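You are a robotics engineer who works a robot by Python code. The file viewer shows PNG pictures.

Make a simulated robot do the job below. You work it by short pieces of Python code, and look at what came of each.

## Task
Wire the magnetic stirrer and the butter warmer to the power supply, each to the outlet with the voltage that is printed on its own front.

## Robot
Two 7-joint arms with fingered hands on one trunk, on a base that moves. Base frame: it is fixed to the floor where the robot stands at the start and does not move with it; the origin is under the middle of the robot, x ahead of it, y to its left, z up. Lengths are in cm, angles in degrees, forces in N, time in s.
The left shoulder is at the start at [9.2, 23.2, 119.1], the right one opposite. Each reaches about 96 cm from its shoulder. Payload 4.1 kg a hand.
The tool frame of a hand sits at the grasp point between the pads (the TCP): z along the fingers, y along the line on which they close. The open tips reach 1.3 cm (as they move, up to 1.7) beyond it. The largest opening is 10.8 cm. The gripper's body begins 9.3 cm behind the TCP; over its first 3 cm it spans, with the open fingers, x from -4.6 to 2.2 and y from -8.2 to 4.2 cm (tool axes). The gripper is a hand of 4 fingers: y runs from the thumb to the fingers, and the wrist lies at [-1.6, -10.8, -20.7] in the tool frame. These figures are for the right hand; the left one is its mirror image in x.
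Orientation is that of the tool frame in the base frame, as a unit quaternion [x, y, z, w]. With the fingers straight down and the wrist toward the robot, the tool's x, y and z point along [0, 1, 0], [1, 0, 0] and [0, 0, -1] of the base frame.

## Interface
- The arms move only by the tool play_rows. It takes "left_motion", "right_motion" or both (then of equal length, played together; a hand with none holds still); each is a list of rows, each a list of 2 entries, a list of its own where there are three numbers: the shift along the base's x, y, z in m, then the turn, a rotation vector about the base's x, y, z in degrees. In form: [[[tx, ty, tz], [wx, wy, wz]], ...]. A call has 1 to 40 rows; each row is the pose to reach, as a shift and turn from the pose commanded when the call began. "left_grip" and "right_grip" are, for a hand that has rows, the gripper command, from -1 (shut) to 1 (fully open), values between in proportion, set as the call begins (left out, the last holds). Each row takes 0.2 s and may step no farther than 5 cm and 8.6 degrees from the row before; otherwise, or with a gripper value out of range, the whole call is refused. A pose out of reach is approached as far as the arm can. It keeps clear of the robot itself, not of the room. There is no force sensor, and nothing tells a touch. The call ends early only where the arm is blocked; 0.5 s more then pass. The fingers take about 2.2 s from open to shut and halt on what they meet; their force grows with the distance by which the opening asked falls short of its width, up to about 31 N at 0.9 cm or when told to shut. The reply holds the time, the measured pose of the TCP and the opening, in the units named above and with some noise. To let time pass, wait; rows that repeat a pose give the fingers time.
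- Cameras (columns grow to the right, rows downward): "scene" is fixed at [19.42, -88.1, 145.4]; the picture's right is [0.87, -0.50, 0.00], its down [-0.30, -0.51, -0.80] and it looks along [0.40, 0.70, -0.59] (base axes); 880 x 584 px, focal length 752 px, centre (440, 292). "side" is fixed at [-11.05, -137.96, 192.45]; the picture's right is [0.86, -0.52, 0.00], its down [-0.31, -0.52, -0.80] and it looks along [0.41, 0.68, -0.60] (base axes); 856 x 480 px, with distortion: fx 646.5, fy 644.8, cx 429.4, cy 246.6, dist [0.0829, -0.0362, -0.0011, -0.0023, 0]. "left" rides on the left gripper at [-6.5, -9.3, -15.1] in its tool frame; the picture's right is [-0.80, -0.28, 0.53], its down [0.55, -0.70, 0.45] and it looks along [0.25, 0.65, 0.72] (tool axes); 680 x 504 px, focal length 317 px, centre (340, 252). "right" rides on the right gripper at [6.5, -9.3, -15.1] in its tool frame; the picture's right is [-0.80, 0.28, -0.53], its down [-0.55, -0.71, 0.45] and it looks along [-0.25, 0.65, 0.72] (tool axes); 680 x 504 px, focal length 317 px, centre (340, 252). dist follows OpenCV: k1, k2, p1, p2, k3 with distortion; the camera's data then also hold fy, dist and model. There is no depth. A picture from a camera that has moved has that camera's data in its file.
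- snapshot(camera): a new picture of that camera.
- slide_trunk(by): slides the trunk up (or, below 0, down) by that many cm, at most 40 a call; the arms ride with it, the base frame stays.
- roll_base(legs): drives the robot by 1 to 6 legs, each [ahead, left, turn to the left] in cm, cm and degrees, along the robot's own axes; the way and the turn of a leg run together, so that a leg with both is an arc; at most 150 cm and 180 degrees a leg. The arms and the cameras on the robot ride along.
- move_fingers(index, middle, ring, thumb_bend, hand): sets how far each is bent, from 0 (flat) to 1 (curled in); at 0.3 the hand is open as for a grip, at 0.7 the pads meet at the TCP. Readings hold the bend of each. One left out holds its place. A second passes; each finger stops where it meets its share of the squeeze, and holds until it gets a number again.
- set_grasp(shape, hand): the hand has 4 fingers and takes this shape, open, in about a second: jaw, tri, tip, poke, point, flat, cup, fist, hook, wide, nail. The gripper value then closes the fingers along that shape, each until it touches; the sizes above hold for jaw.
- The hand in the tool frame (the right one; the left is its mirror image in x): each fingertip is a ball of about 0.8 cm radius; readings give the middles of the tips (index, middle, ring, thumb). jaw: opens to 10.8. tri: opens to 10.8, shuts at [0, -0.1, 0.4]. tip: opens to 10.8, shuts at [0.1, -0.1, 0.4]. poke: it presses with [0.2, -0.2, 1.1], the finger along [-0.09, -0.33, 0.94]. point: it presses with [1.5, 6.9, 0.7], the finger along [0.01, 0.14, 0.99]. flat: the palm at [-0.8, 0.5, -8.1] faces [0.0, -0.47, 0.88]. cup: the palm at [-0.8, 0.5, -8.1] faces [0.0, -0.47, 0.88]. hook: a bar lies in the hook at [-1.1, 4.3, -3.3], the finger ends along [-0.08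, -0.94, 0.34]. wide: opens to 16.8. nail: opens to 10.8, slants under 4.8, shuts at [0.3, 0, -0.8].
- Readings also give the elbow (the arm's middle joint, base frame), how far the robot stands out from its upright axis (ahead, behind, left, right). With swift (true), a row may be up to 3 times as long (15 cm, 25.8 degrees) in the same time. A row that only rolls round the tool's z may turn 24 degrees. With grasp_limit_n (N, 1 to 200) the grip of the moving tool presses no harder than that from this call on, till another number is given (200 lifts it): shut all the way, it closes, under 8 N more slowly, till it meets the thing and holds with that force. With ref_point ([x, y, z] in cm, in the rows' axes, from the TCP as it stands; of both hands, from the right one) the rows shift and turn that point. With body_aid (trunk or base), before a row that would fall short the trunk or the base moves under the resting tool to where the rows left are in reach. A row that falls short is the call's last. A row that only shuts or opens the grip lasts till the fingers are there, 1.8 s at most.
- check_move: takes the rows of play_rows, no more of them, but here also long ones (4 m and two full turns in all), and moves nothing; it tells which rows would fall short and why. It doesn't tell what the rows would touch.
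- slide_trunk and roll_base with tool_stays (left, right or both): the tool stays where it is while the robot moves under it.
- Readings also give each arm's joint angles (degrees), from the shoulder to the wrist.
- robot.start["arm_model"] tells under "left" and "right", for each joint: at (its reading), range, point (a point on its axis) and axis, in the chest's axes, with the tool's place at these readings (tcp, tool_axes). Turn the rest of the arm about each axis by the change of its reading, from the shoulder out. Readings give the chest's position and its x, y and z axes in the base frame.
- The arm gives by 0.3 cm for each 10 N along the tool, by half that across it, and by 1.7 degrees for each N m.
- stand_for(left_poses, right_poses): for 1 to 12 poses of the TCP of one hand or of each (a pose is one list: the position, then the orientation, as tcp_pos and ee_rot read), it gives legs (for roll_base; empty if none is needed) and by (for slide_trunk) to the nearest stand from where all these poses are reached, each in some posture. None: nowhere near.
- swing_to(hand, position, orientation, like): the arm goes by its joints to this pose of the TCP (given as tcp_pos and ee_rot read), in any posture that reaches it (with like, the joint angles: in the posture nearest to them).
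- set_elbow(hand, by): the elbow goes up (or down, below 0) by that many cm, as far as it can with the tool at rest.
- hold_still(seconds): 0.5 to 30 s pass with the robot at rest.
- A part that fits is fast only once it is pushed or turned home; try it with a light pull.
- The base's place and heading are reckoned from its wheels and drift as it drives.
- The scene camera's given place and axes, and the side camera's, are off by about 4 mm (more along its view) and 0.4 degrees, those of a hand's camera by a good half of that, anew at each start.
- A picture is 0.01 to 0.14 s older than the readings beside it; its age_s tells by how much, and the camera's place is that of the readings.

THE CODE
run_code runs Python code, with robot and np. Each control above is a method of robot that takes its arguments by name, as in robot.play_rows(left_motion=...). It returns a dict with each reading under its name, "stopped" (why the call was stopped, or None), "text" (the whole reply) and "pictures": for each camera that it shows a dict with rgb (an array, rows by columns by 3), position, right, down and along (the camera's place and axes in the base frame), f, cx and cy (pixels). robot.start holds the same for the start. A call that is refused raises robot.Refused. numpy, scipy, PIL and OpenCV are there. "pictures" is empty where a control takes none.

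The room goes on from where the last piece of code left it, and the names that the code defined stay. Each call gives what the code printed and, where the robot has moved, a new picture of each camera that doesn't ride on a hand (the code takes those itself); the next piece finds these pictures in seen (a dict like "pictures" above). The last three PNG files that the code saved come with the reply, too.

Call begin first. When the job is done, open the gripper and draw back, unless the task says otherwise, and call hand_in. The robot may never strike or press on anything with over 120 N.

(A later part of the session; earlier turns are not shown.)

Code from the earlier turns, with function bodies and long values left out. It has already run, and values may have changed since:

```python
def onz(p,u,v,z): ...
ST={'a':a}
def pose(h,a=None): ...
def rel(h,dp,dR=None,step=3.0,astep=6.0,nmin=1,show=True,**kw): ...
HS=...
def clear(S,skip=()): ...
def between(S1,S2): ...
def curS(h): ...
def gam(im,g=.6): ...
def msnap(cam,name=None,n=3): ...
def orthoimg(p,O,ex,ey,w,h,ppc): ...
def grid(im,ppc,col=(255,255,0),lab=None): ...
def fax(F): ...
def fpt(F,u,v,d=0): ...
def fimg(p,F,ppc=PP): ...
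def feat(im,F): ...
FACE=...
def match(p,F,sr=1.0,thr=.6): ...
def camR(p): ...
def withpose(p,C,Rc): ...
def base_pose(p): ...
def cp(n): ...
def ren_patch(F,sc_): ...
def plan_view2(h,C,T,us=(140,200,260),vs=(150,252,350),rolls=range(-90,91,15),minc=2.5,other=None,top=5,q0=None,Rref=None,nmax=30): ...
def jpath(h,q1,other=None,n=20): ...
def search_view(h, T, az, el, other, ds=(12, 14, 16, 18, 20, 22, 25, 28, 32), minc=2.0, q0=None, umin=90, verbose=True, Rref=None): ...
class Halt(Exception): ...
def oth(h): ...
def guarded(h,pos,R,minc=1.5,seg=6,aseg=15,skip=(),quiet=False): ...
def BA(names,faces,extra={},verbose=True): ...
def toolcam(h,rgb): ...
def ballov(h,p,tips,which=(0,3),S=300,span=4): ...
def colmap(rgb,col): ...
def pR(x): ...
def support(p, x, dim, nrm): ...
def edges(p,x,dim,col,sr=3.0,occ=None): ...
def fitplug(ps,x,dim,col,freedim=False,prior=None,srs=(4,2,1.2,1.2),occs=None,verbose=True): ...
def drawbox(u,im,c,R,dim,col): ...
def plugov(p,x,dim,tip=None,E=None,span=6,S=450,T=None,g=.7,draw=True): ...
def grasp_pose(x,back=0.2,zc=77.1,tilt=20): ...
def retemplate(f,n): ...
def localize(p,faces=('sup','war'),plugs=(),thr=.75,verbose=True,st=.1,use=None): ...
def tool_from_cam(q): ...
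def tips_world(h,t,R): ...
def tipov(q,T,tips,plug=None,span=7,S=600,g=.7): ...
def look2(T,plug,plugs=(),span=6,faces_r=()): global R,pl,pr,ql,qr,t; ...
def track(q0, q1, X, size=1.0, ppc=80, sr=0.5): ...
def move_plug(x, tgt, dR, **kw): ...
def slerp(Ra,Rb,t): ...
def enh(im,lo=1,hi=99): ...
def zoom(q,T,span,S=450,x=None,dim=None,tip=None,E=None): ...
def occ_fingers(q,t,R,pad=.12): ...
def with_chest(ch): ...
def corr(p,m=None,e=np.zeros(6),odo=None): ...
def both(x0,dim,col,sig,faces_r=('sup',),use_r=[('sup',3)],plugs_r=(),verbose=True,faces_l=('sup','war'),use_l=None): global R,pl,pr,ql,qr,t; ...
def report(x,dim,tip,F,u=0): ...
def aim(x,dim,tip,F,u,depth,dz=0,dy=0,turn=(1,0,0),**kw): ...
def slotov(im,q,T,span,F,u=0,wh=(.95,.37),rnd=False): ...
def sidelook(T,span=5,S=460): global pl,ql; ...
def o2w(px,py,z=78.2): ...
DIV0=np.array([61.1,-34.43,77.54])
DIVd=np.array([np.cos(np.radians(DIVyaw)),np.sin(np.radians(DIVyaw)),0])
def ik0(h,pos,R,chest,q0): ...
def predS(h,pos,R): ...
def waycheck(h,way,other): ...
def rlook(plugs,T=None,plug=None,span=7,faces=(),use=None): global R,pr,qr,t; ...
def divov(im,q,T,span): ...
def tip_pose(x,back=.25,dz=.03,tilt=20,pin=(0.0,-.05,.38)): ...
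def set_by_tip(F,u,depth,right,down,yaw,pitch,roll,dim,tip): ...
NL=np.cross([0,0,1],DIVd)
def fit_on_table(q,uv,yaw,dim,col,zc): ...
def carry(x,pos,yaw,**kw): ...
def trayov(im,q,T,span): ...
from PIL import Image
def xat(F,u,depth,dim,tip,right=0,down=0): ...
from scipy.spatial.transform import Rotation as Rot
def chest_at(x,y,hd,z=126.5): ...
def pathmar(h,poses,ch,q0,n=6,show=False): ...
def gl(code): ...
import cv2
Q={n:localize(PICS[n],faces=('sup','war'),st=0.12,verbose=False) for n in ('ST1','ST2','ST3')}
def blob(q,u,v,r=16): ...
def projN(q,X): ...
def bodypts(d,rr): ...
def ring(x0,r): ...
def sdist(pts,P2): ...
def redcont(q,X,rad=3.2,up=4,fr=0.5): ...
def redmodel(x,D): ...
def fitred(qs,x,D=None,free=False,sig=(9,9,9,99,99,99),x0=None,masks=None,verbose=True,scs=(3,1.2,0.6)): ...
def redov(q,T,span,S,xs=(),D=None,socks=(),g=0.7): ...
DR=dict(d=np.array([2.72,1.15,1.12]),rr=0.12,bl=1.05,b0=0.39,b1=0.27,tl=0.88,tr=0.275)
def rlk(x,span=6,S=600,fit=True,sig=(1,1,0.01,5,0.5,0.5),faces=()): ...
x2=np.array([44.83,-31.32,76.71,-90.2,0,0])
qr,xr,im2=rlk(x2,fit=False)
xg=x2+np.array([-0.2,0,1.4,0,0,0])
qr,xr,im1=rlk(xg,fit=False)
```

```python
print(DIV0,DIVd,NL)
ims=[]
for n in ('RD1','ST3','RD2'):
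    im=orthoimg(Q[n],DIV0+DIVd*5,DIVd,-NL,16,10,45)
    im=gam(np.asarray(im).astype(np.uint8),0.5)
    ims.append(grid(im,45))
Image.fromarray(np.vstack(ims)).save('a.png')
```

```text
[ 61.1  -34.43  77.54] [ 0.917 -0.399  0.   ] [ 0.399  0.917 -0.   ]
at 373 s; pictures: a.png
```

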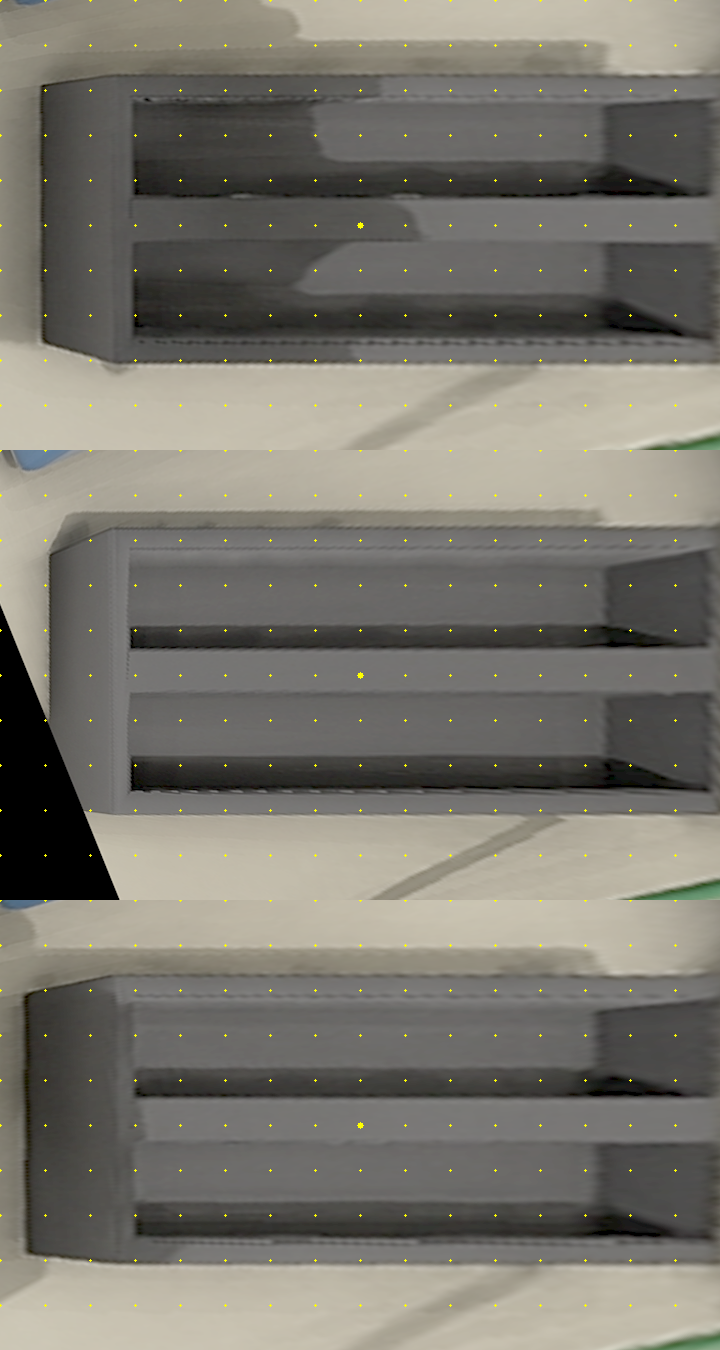

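```python
S_=seen['scene']
print([np.round(onz(S_,u,v,76.35),1) for u,v in ((556,480),(580,448),(610,432),(600,520))])
t0_,R0_=pose('right'); xg=np.array([44.8,-31.3,77.9,-90.2,0,0])
def carry2(x,pos,yaw,h='right',**kw):
    t_,R_=pose(h); dR=Rot.from_euler('z',yaw-x[3],degrees=True)
    dp=np.array(pos)+dR.apply(t_-x[:3])-t_
    rel(h,dp,dR.as_rotvec(degrees=True) if False else dR,**kw)
    return np.r_[pos,yaw,x[4],x[5]]
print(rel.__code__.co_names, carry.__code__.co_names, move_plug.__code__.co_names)
```

```text
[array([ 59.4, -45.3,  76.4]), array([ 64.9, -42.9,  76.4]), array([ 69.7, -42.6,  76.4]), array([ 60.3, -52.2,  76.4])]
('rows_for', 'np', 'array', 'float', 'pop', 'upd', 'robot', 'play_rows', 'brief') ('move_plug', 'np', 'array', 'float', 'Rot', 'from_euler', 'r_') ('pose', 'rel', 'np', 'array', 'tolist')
at 373 s; pictures: none, as the robot has not moved
```

```python
xg=carry(xg,[45.4,-35.3,77.9],-78,step=1.0,astep=4)
xg=carry(xg,[48.2,-39.0,77.9],-55,step=1.0,astep=4)
print(xg)
qr,xr,im1=rlk(xg,fit=False); print(ST['a']['right_fingertips'])
Image.fromarray(np.hstack([im1,cv2.resize(gam(qr['rgb'],0.7),(810,600))])).save('a.png')
```

```text
right t 374.6 [ 45.34 -34.85  78.82] q [0.627, 0.774, -0.036, 0.08] w 0.85 J [8.2, 29.6, -74.2, 118.6, -21.9, -74.4, 53.2] el [13.29, -62.55, 97.01] stop None
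right t 376.3 [ 48.14 -38.82  78.68] q [0.458, 0.885, -0.02, 0.086] w 0.79 J [18.2, 43.1, -76.7, 119.6, -6.6, -53.2, 40.5] el [17.06, -70.99, 103.6] stop None
[ 48.2 -39.   77.9 -55.    0.    0. ]
tips in plug frame (index, thumb) [[-0.39, 1.14, 0.49], [-0.16, -1.26, 0.35]] z [78.39 78.25]
[[0.23, 1.02, 0.36], [-0.9, -0.43, -5.88], [-2.7, -0.58, -6.65], [0.03, -1.39, 0.43]]
at 376 s; pictures: scene, side, a.png
```

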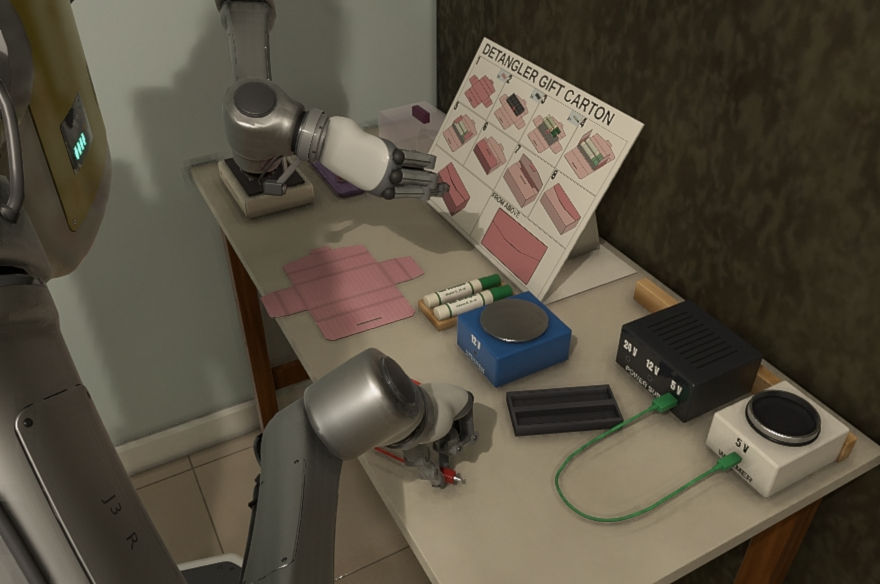

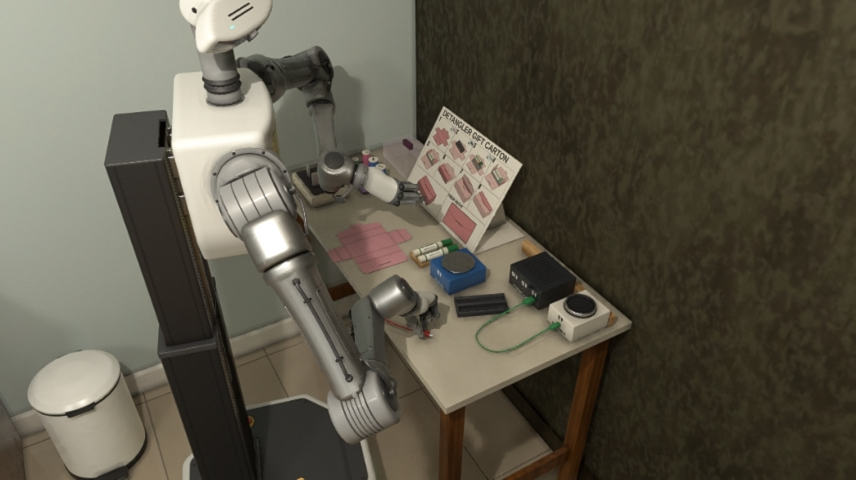

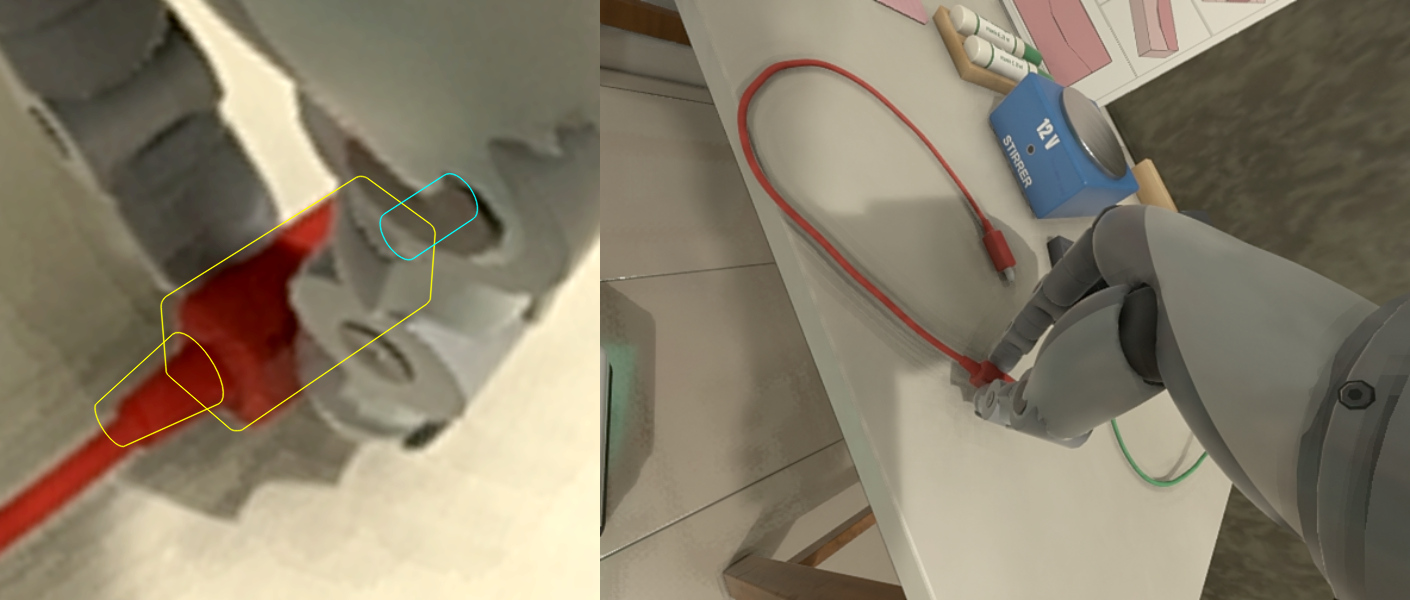

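```python
xg=carry(xg,[53.5,-42,77.9],-48,step=1.0,astep=4)
qr,xr,im1=rlk(xg,fit=False); print(ST['a']['right_fingertips'])
Image.fromarray(np.hstack([im1,cv2.resize(gam(qr['rgb'],0.7),(810,600))])).save('a.png')
```

```text
right t 378.3 [ 53.19 -41.73  78.66] q [0.405, 0.91, -0.016, 0.087] w 0.79 J [27.4, 46.6, -78.2, 114.2, 4.8, -42.8, 34.9] el [21.39, -73.13, 107.42] stop None
tips in plug frame (index, thumb) [[-0.54, 1.07, 0.53], [-0.32, -1.33, 0.39]] z [78.43 78.29]
[[0.23, 1.02, 0.36], [-0.9, -0.43, -5.88], [-2.7, -0.58, -6.65], [0.03, -1.39, 0.43]]
at 378 s; pictures: scene, side, a.png
```

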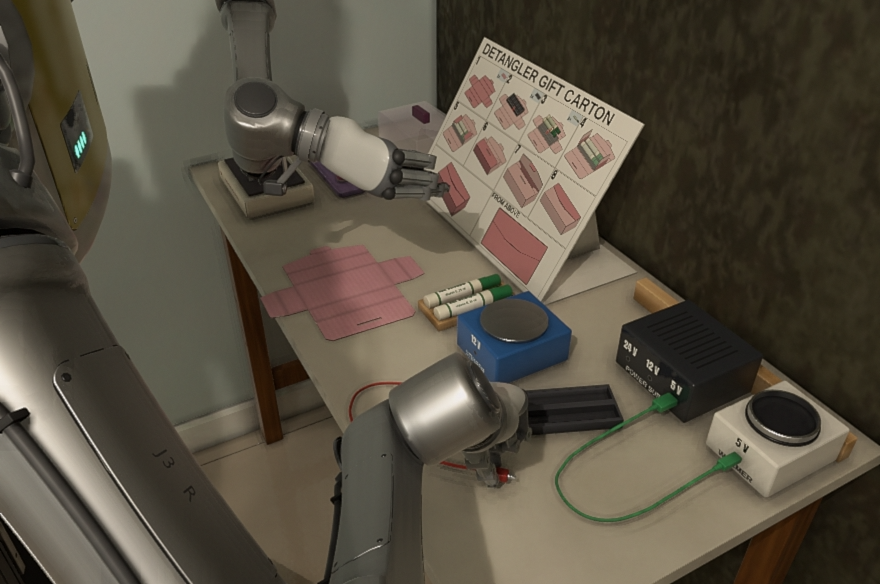

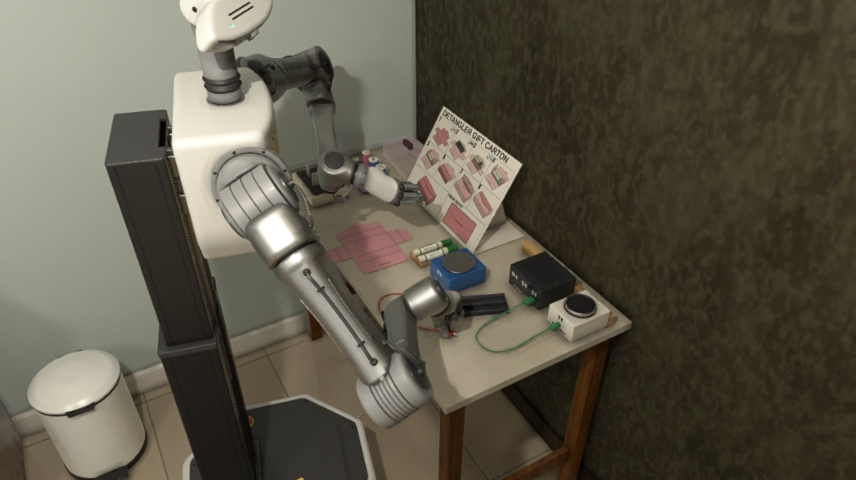

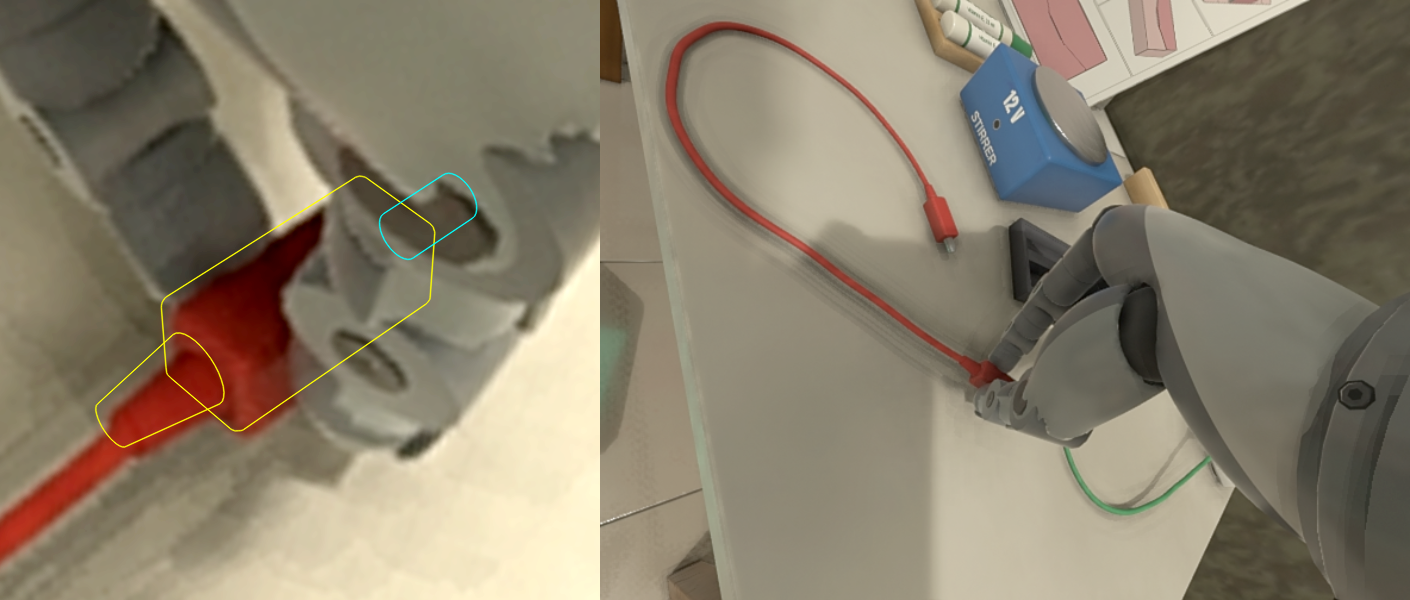

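```python
xg=carry(xg,[54.5,-43.0,77.9],-48,step=1.0)
rel('right',[0,0,-1.1],step=0.4)
rel('right',[0,0,0],nmin=4,grip=-0.6)
rel('right',[0,0,5],step=1.0)
xg[2]=76.71
qr,x2,im1=rlk(xg,sig=(1,1,0.01,10,0.5,0.5))
Image.fromarray(np.hstack([im1,cv2.resize(gam(qr['rgb'],0.7),(810,600))])).save('a.png')
```

```text
right t 379.2 [ 54.38 -42.67  78.75] q [0.406, 0.91, -0.016, 0.087] w 0.79 J [28.6, 47.0, -78.0, 112.8, 6.6, -41.2, 34.3] el [22.34, -73.61, 107.98] stop None
right t 380.3 [ 54.16 -42.71  77.64] q [0.406, 0.91, -0.016, 0.087] w 0.85 J [27.8, 46.3, -77.9, 111.1, 5.9, -40.1, 34.0] el [22.36, -72.97, 107.46] stop None
right t 382.4 [ 54.4  -42.71  77.57] q [0.406, 0.91, -0.016, 0.087] w 2.04 J [27.8, 46.4, -77.9, 111.1, 6.0, -40.0, 34.0] el [22.36, -72.97, 107.46] stop None
right t 384.6 [ 54.42 -42.77  82.66] q [0.406, 0.91, -0.016, 0.087] w 2.04 J [31.9, 49.9, -78.4, 119.1, 9.3, -45.1, 35.6] el [23.65, -74.81, 109.94] stop None
x [ 54.49 -43.05  76.71 -49.35  -0.05  -0.06] d [2.736 1.144 1.125] 0.405 0.242 inl 148 / 200 rms 0.31
tips in plug frame (index, thumb) [[-0.38, 1.97, 5.71], [-0.12, -1.65, 5.68]] z [82.42 82.39]
at 385 s; pictures: scene, side, a.png
```

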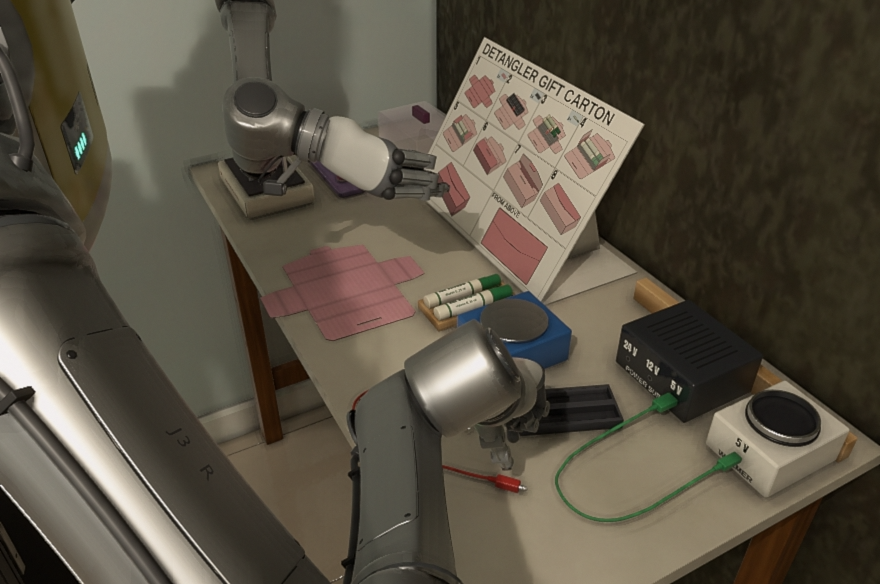

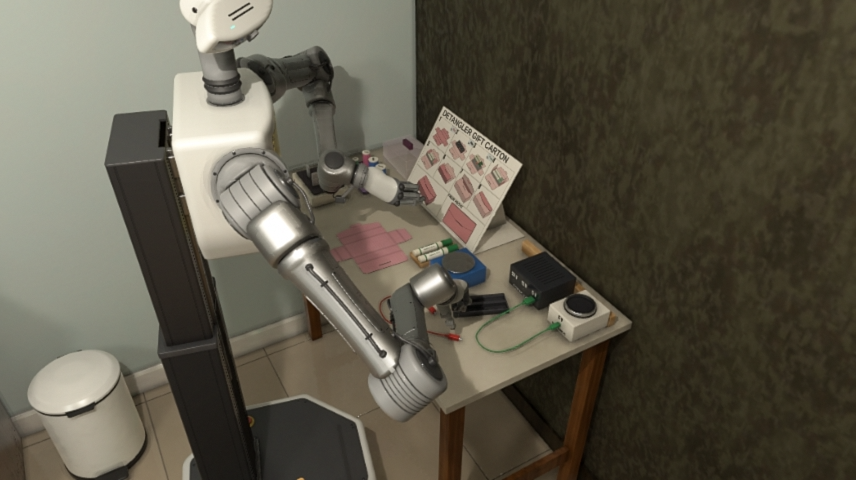

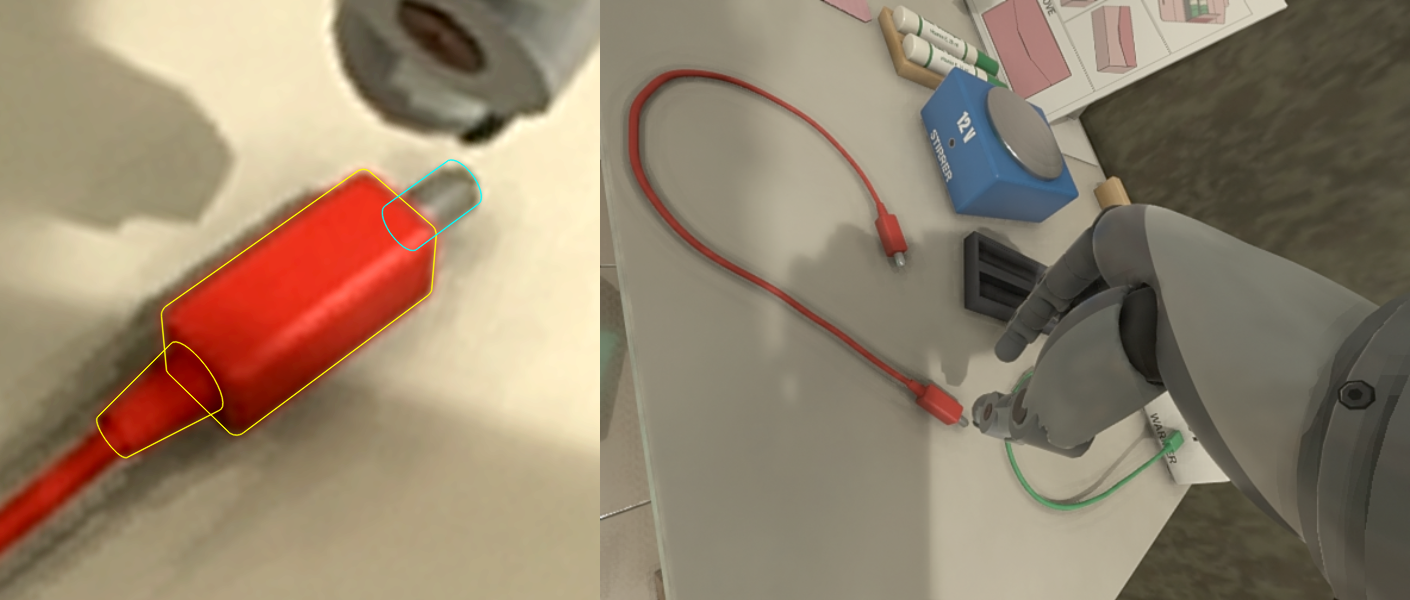

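```python
X=onz(qr,(892-600)/810*680,235/600*504,76.75); print(X)
x1,_=fitred([qr],np.r_[X[:2],76.71,-80,0,0],sig=(1,1,0.01,20,0.5,0.5),scs=(3,1,0.6))
gp=tip_pose(x1,back=0.2,dz=0.45,tilt=10)
print(clear(predS('right',gp[0],gp[1]),skip=('table',)))
guarded('right',gp[0]+[0,0,5],gp[1])
qr,x1,im1=rlk(x1,sig=(1,1,0.01,10,0.5,0.5))
Image.fromarray(np.hstack([im1,cv2.resize(gam(qr['rgb'],0.7),(810,600))])).save('a.png')
```

```text
[ 55.001 -31.422  76.75 ]
x [ 54.93 -31.37  76.71 -87.33   0.     0.01] d [2.736 1.144 1.125] 0.405 0.242 inl 135 / 179 rms 0.29
(np.float64(0.2), 'tray', 3)
right t 388.6 [ 54.81 -31.13  82.7 ] q [0.683, 0.725, -0.047, 0.077] w 2.04 J [22.8, 19.1, -73.6, 111.1, -12.6, -87.2, 60.3] el [24.81, -57.65, 97.66] stop None
  min clearance 2.6 now (np.float64(2.6), 'stirrer', 3) 9.3
x [ 54.89 -31.54  76.71 -87.46  -0.01   0.06] d [2.736 1.144 1.125] 0.405 0.242 inl 145 / 199 rms 0.28
tips in plug frame (index, thumb) [[-0.43, 1.83, 5.63], [-0.21, -1.8, 5.62]] z [82.34 82.33]
at 389 s; pictures: scene, side, a.png
```

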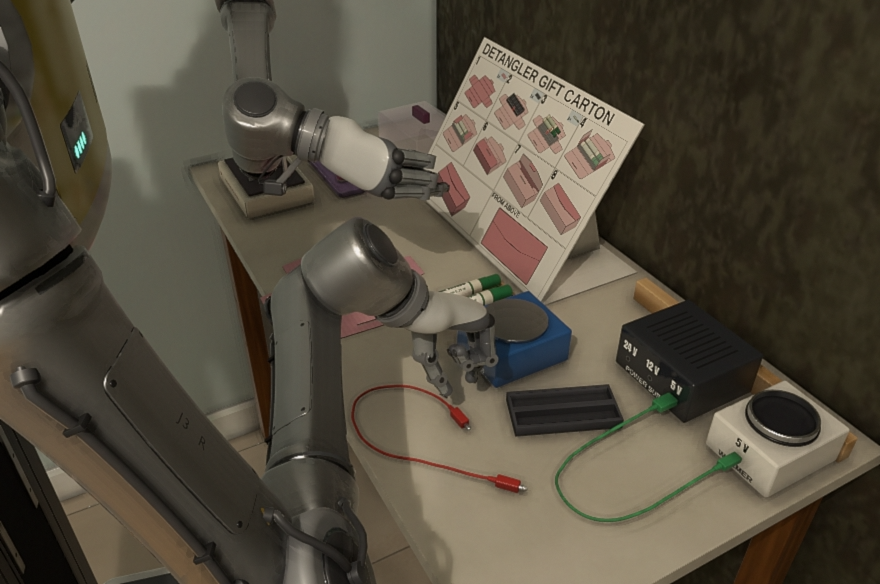

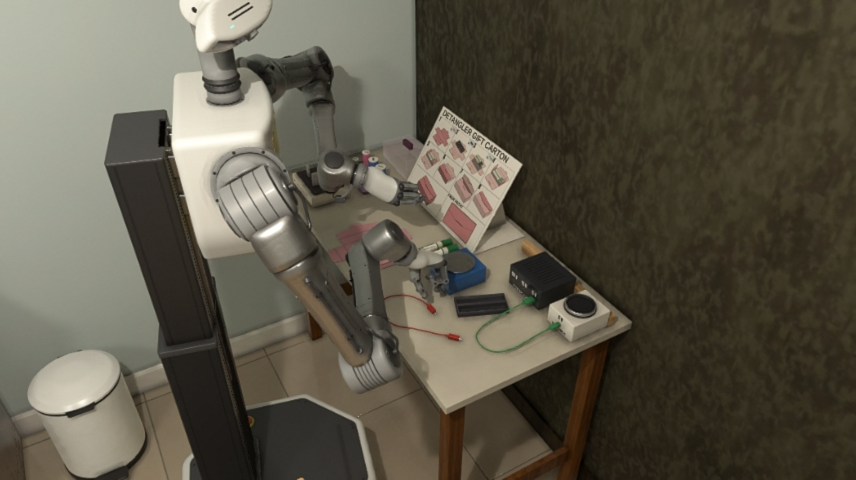

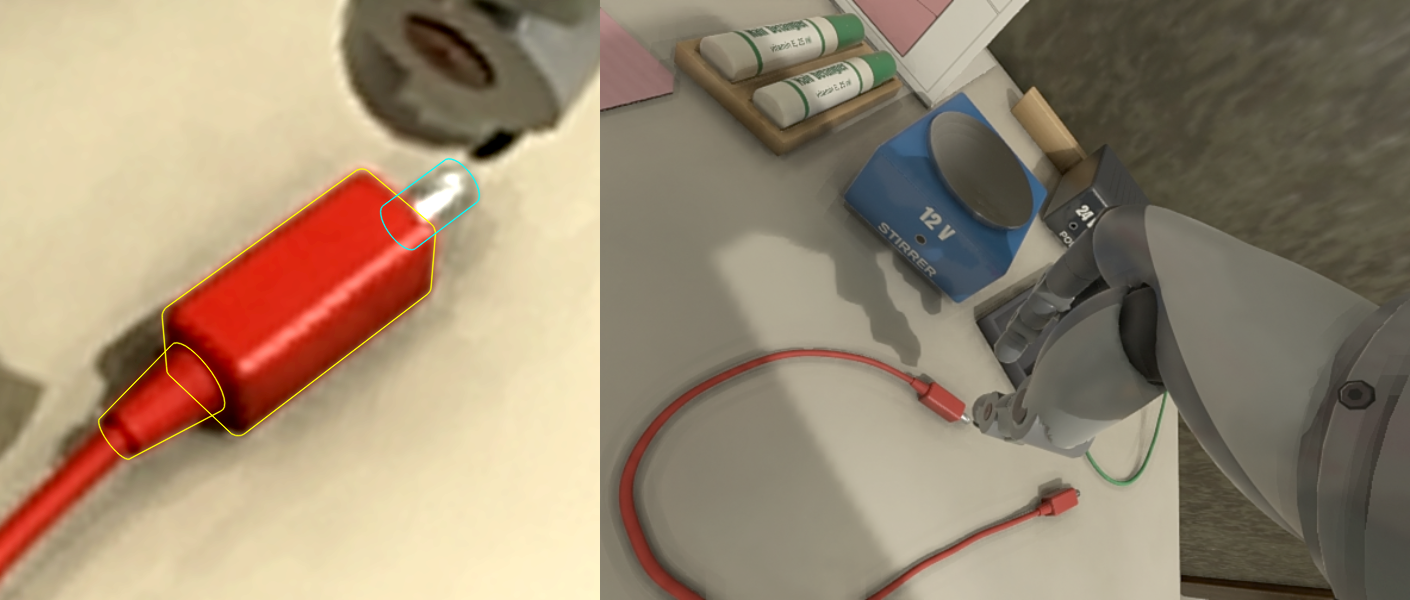

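```python
print(HS)
def trayd(S):
    P_=S[:,:3]-(DIV0+0.13*NL); a=P_@DIVd; b=P_@NL
    d=np.sqrt(np.maximum(np.maximum(-0.5-a,a-13.4),0)**2+np.maximum(abs(b)-3.2,0)**2+np.maximum(P_[:,2],0)**2)-S[:,3]
    return round(float(d.min()),2),int(d.argmin())
S=predS('right',gp[0],gp[1]); print(trayd(S),clear(S,skip=('table','tray')))
```

```text
[[  0.    2.    0.    1.3]
 [  0.   -2.    0.    1.3]
 [  0.   -3.6  -1.    1.3]
 [  0.    3.6  -1.    1.3]
 [  0.   -4.   -3.5   1.6]
 [  0.    4.5  -3.5   1.5]
 [ -1.   -4.   -6.5   2.2]
 [  0.5   4.5  -7.    1.8]
 [ -2.8   1.   -4.5   1.7]
 [ -3.    4.   -5.    1.7]
 [ -3.    4.   -8.    2.2]
 [ -1.3   1.5  -9.5   3.7]
 [ -1.3  -2.  -11.    3.9]
 [ -1.3  -5.  -13.    4.2]
 [ -1.6  -7.6 -16.3   4.8]
 [ -1.6 -10.8 -20.7   6. ]
 [ -1.6 -13.5 -24.3   5.5]
 [  6.5  -9.3 -15.1   2.1]
 [  7.  -10.6 -16.5   2.1]]
(2.25, 3) (np.float64(1.1), 'stirrer', 5)
at 389 s; pictures: none, as the robot has not moved
```

```python
rel('right',[0,-0.08,-3.8],step=1.2,grip=-0.66)
qr,xr,im1=rlk(x1,fit=False)
rel('right',[0,0,-1.05],step=0.4)
qr,xr,im2=rlk(x1,fit=False); print(ST['a']['right_fingertips'])
Image.fromarray(np.hstack([im1,im2])).save('a.png')
```

```text
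right t 389.9 [ 54.85 -30.97  78.78] q [0.682, 0.725, -0.047, 0.077] w 1.87 J [21.4, 18.9, -75.0, 105.1, -14.6, -81.4, 62.5] el [24.25, -57.37, 97.44] stop None
tips in plug frame (index, thumb) [[-0.46, 1.71, 1.83], [-0.41, -1.78, 1.8]] z [78.54 78.51]
right t 391.0 [ 54.8  -31.21  77.55] q [0.683, 0.724, -0.047, 0.078] w 1.87 J [21.3, 19.2, -75.6, 103.5, -15.0, -79.8, 63.6] el [23.69, -57.84, 97.42] stop None
tips in plug frame (index, thumb) [[-0.24, 1.66, 0.68], [-0.19, -1.82, 0.65]] z [77.39 77.36]
[[0.0, 1.68, 0.42], [-0.87, -0.45, -5.13], [-2.63, -0.75, -5.85], [0.0, -1.8, 0.31]]
at 391 s; pictures: scene, side, a.png
```

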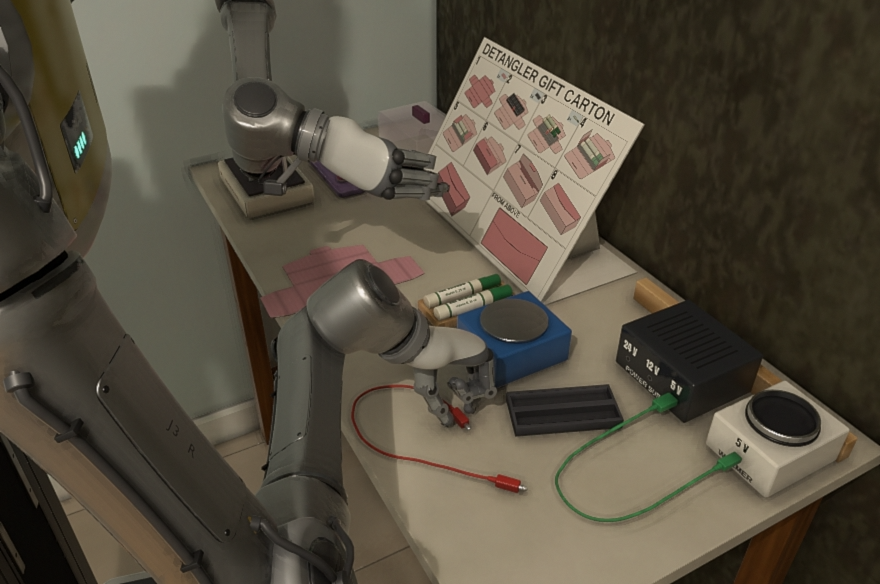

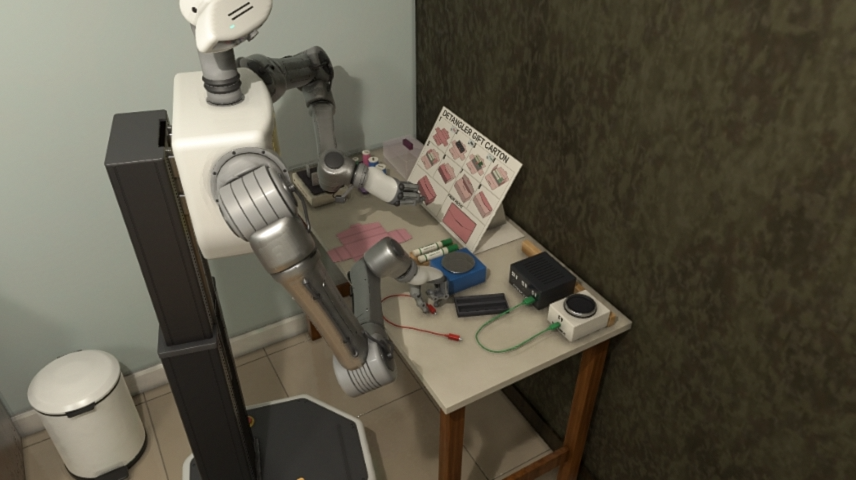

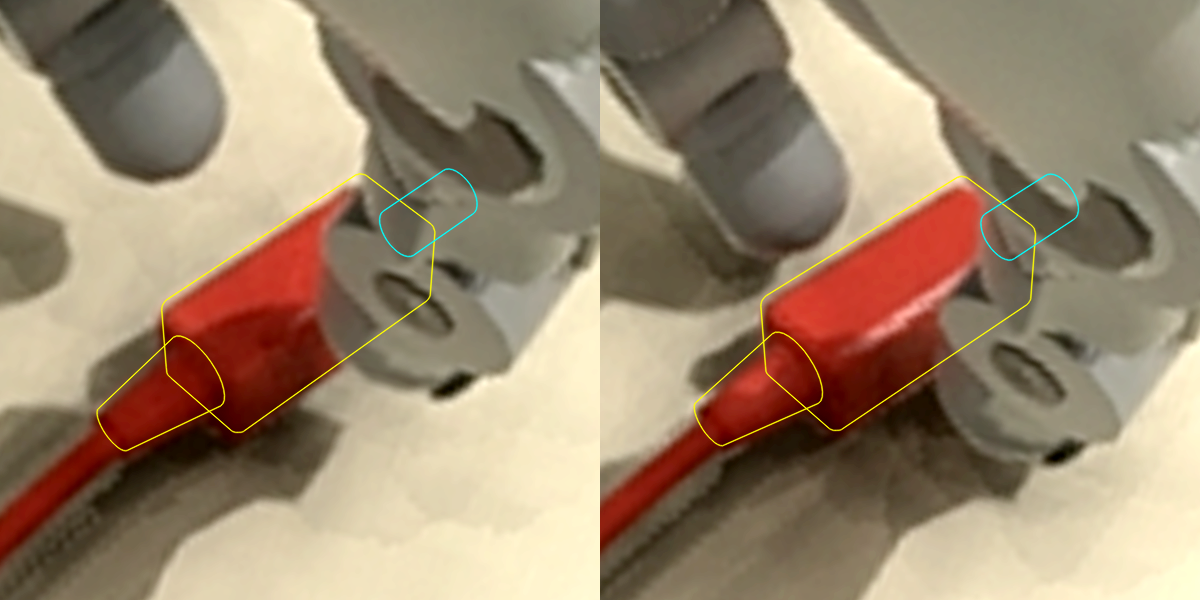

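```python
rel('right',[0,0,-0.25],nmin=2)
print(ST['a']['right_fingertips'])
rel('right',[0,0,0],nmin=6,grip=-1,grasp_limit_n=8)
qr,xr,im1=rlk(x1,fit=False); print(ST['a']['right_fingertips'])
rel('right',[0,0,1.6],step=0.5)
xg=x1+np.array([0,0,1.25,0,0,0])
qr,xr,im2=rlk(xg,fit=False); print(ST['a']['right_fingertips'])
Image.fromarray(np.hstack([im1,im2])).save('a.png')
```

```text
right t 391.6 [ 54.89 -31.1   77.27] q [0.683, 0.725, -0.047, 0.078] w 1.87 J [21.3, 19.1, -75.6, 103.0, -15.0, -79.4, 63.7] el [23.83, -57.55, 97.41] stop None
[[0.0, 1.68, 0.42], [-0.87, -0.45, -5.13], [-2.63, -0.75, -5.85], [0.0, -1.8, 0.31]]
right t 393.9 [ 54.91 -31.08  77.26] q [0.683, 0.725, -0.047, 0.078] w 0.89 J [21.3, 19.0, -75.6, 103.0, -15.0, -79.4, 63.7] el [23.64, -57.47, 97.24] stop None
tips in plug frame (index, thumb) [[-0.44, 1.19, 0.35], [-0.32, -1.04, 0.36]] z [77.06 77.07]
[[0.08, 1.06, 0.39], [-0.88, -0.43, -6.31], [-2.75, -0.5, -7.06], [-0.01, -1.17, 0.3]]
right t 395.2 [ 54.79 -31.14  79.07] q [0.683, 0.725, -0.047, 0.078] w 0.9 J [21.6, 19.2, -74.9, 105.7, -14.3, -81.7, 62.4] el [23.89, -57.35, 97.39] stop None
tips in plug frame (index, thumb) [[-0.41, 1.15, 0.83], [-0.29, -1.08, 0.84]] z [78.79 78.8 ]
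[[0.08, 1.06, 0.39], [-0.93, -0.26, -6.31], [-2.75, -0.5, -7.06], [-0.01, -1.17, 0.3]]
at 395 s; pictures: scene, side, a.png
```

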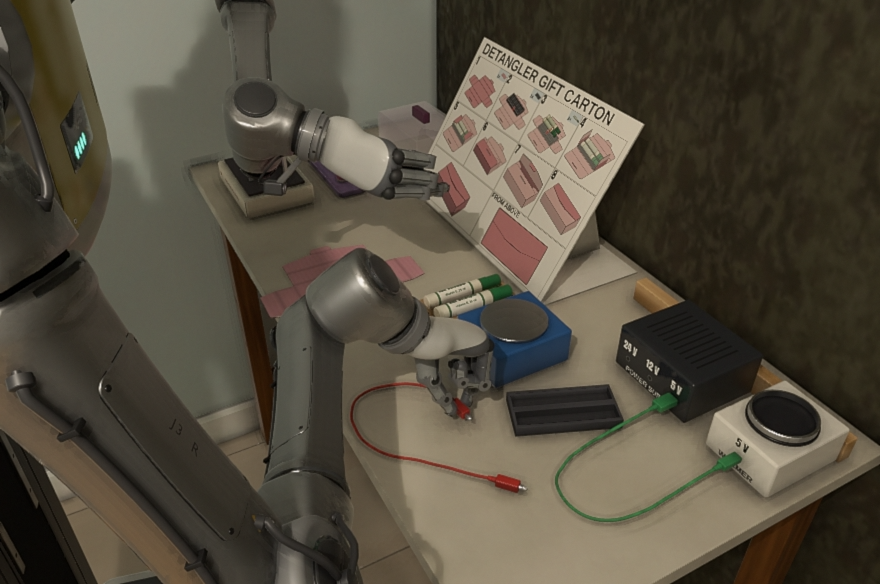

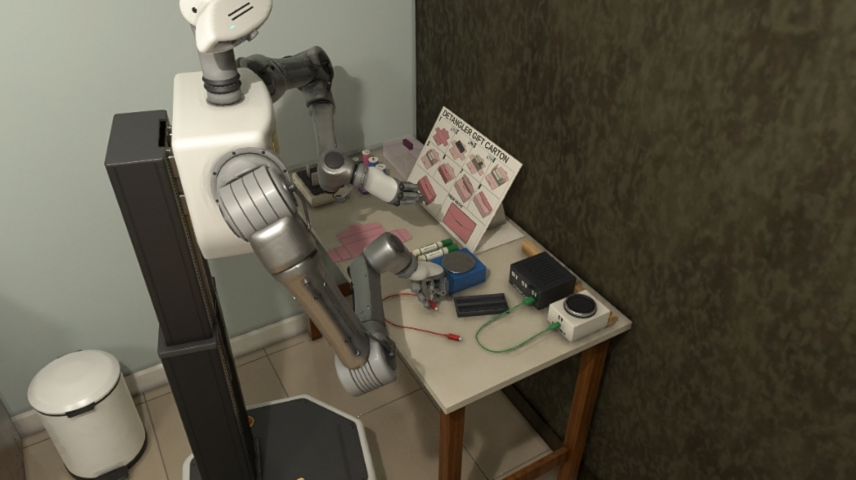

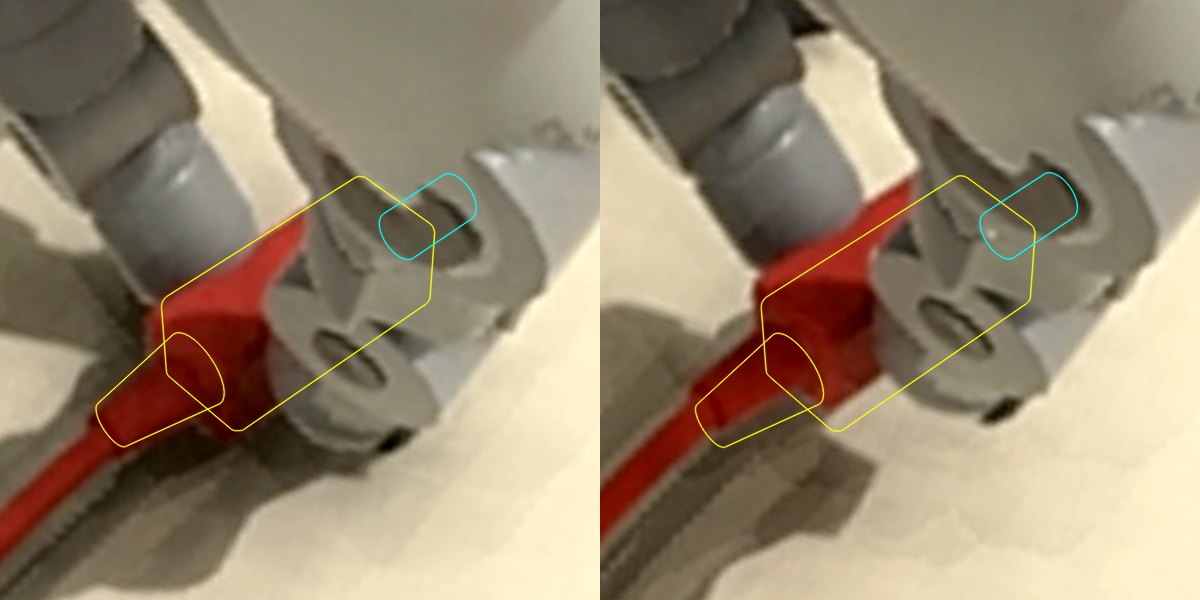

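```python
xg=np.array([54.86,-31.5,78.4,-87.5,0,0])
tt,RR=pose('right')
def handfor(x,pos,yaw):
    t_,R_=pose('right'); dR=Rot.from_euler('z',yaw-x[3],degrees=True)
    return np.array(pos)+dR.apply(t_-x[:3]), dR*R_
for s in (2,3,4,5,6,7):
    pos=DIV0+0.13*NL+DIVd*s+[0,0,0.2]
    h_=handfor(xg,pos,-23.5); S=predS('right',*h_)
    print(s,np.round(pos,1),clear(S,skip=('table','tray')))
Fs=FACE['sti']
xs=set_by_tip(Fs,0,0.88,0,0,0,0,0,DR['d'],[0.88,.55,.55]); print(xs)
h_=handfor(xg,xs[:3]-[0,0,0.35],xs[3]); S=predS('right',*h_); print(np.round(S[:11],1))
```

```text
2 [ 63.  -35.1  77.7] (np.float64(0.0), 'stirrer', 5)
3 [ 63.9 -35.5  77.7] (np.float64(0.4), 'stirrer', 5)
4 [ 64.8 -35.9  77.7] (np.float64(0.8), 'stirrer', 5)
5 [ 65.7 -36.3  77.7] (np.float64(1.2), 'stirrer', 5)
6 [ 66.7 -36.7  77.7] (np.float64(1.6), 'stirrer', 5)
7 [ 67.6 -37.1  77.7] (np.float64(2.0), 'stirrer', 5)
[ 60.392 -23.941  78.697  -0.9     0.      0.   ]
[[ 60.  -22.   79.1   1.3]
 [ 60.  -26.   78.9   1.3]
 [ 59.9 -27.6  79.9   1.3]
 [ 59.8 -20.4  80.1   1.3]
 [ 59.4 -28.1  82.3   1.6]
 [ 59.4 -19.6  82.6   1.5]
 [ 59.9 -28.2  85.4   2.2]
 [ 58.3 -19.8  86.    1.8]
 [ 62.  -23.2  84.    1.7]
 [ 62.1 -20.2  84.6   1.7]
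 [ 61.5 -20.3  87.6   2.2]]
at 395 s; pictures: none, as the robot has not moved
```

```python
DV=DIV0+0.13*NL
wp=[([54.9,-32.2,79.3],-80),([56.5,-34.5,79.3],-58),([60.5,-36,79.3],-36),(DV+DIVd*5.5+[0,0,1.76],-23.5)]
for pos,yw in wp:
    S=predS('right',*handfor(xg,pos,yw)); print(pos,yw,clear(S,skip=('table','tray')),trayd(S),between(S,curS('left'))[0])
for pos,yw in wp[:3]:
    xg=carry(xg,pos,yw,step=1.0,astep=4)
qr,xr,im1=rlk(xg,fit=False); print(ST['a']['right_fingertips'])
Image.fromarray(np.hstack([im1,cv2.resize(gam(qr['rgb'],0.7),(810,600))])).save('a.png')
```

```text
[54.9, -32.2, 79.3] -80 (np.float64(1.7), 'stirrer', 5) (3.68, 3) 11.8
[56.5, -34.5, 79.3] -58 (np.float64(1.7), 'stirrer', 5) (2.55, 0) 14.7
[60.5, -36, 79.3] -36 (np.float64(1.5), 'stirrer', 5) (1.12, 1) 15.8
[ 66.196 -36.504  79.3  ] -23.5 (np.float64(1.7), 'stirrer', 5) (1.05, 1) 17.3
right t 396.1 [ 54.91 -31.9   79.83] q [0.638, 0.765, -0.04, 0.083] w 0.93 J [23.5, 23.3, -76.2, 109.1, -11.6, -77.6, 58.9] el [24.62, -60.41, 98.42] stop None
right t 398.0 [ 56.38 -34.13  79.88] q [0.481, 0.872, -0.024, 0.089] w 0.94 J [29.7, 33.5, -78.6, 111.1, -0.3, -58.3, 45.1] el [26.3, -66.65, 103.28] stop None
right t 399.9 [ 60.28 -35.72  79.89] q [0.303, 0.949, -0.005, 0.092] w 0.95 J [43.6, 39.7, -86.8, 105.8, 17.9, -35.7, 28.1] el [32.12, -70.27, 110.68] stop None
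tips in plug frame (index, thumb) [[-0.35, 1.29, 0.37], [-0.23, -0.94, 0.37]] z [79.67 79.67]
[[0.08, 1.06, 0.39], [-0.93, -0.26, -6.31], [-2.75, -0.5, -7.06], [-0.01, -1.17, 0.3]]
at 400 s; pictures: scene, side, a.png
```

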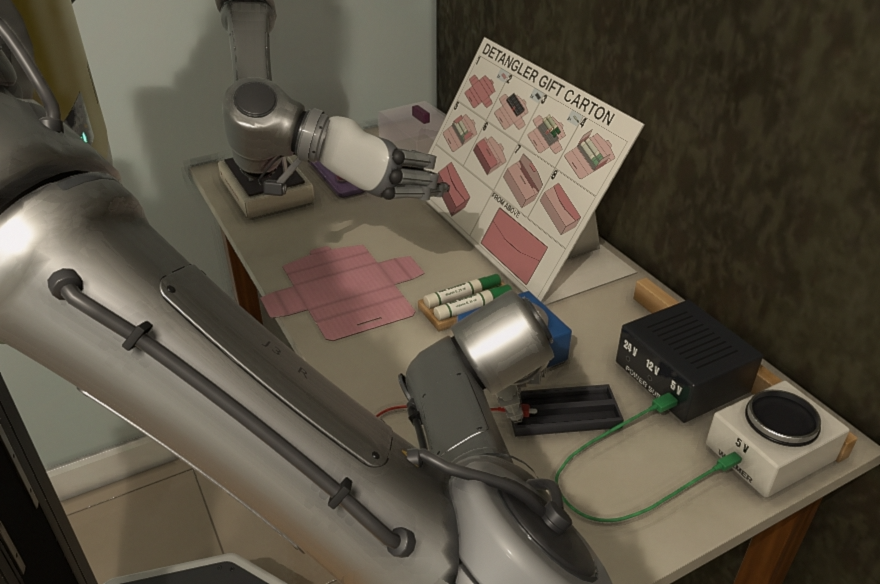

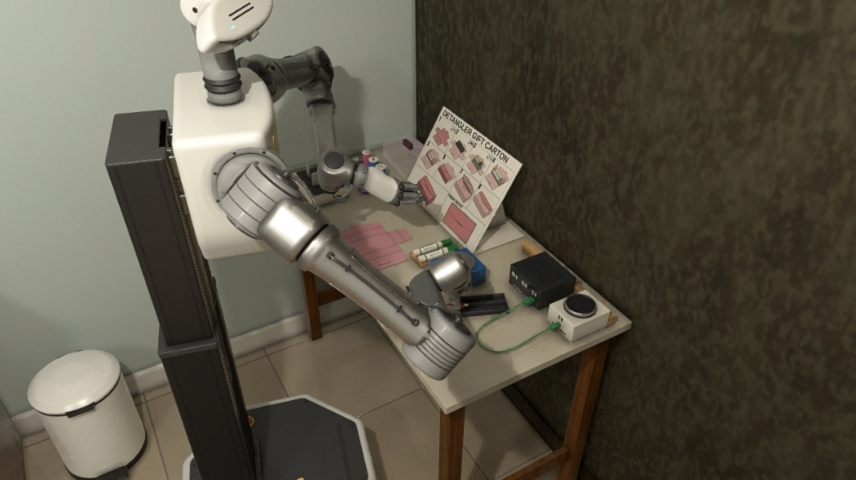

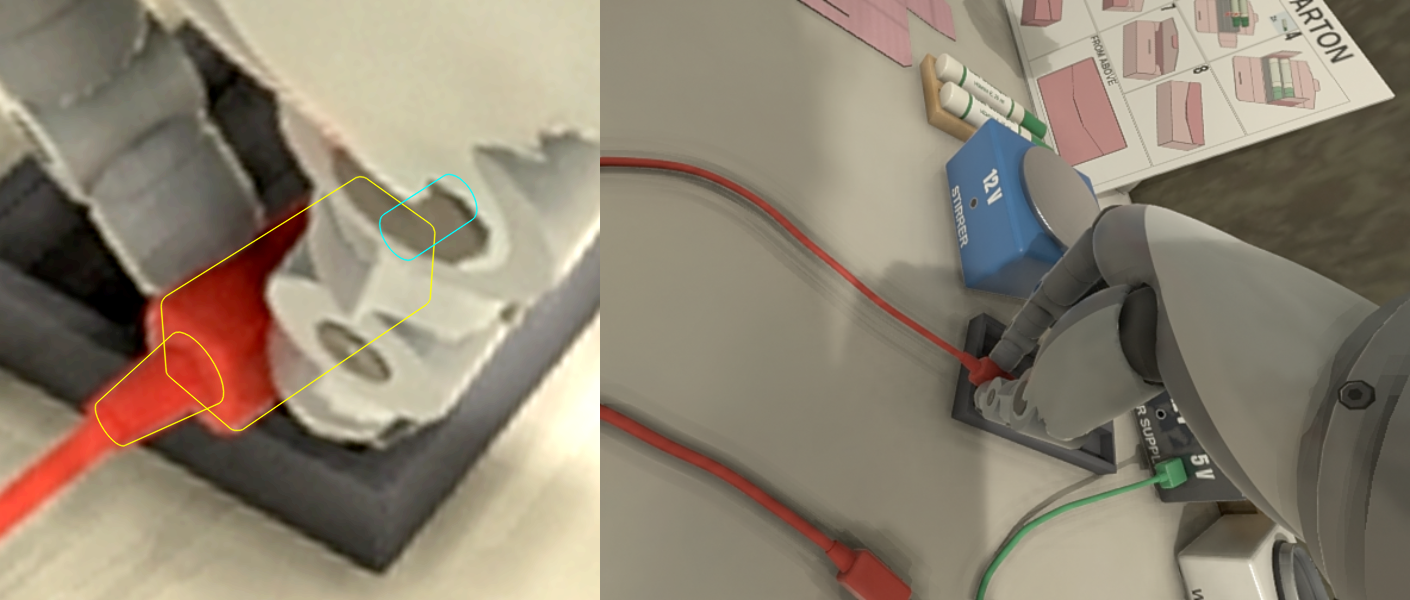

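```python
xg=carry(xg,*wp[3],step=1.0,astep=4)
Sg=curS('right'); VV={}
for az,el in ((23,25),(35,20),(45,22)):
    try: VV[az]=search_view('left',xg[:3]-[0,0,1],az,el,Sg,ds=(16,18,20,23,26),minc=2.5)
    except Exception as e: print(az,e)
```

```text
right t 401.7 [ 65.94 -36.31  79.92] q [0.197, 0.976, 0.003, 0.09] w 0.88 J [59.3, 37.5, -99.3, 95.1, 38.6, -18.6, 14.0] el [39.16, -68.5, 117.33] stop None
az 23 el 25 d 23 (590, 90) 0 ang 47 pos [ 65.  -23.3  90.4] clear 5.7 ('stirrer', 2) 3.1 margin 35 [  4.  12. -52.  96. -75. -68.  38.] el [29.  5. 94.]
az 35 el 20 d 23 (590, 90) 0 ang 39 pos [ 67.  -22.7  89.8] clear 4.8 ('stirrer', 2) 3.6 margin 47 [  8.  24. -58.  96. -75. -60.  51.] el [34. 12. 96.]
az 45 el 22 d 20 (590, 410) 45 ang 60 pos [ 56.3 -41.9  83.7] clear 5.0 ('tray', 0) 2.6 margin 50 [ 40.  32. -92.  94. -43. -15.  -6.] el [ 52.   9. 106.]
at 402 s; pictures: scene, side
```

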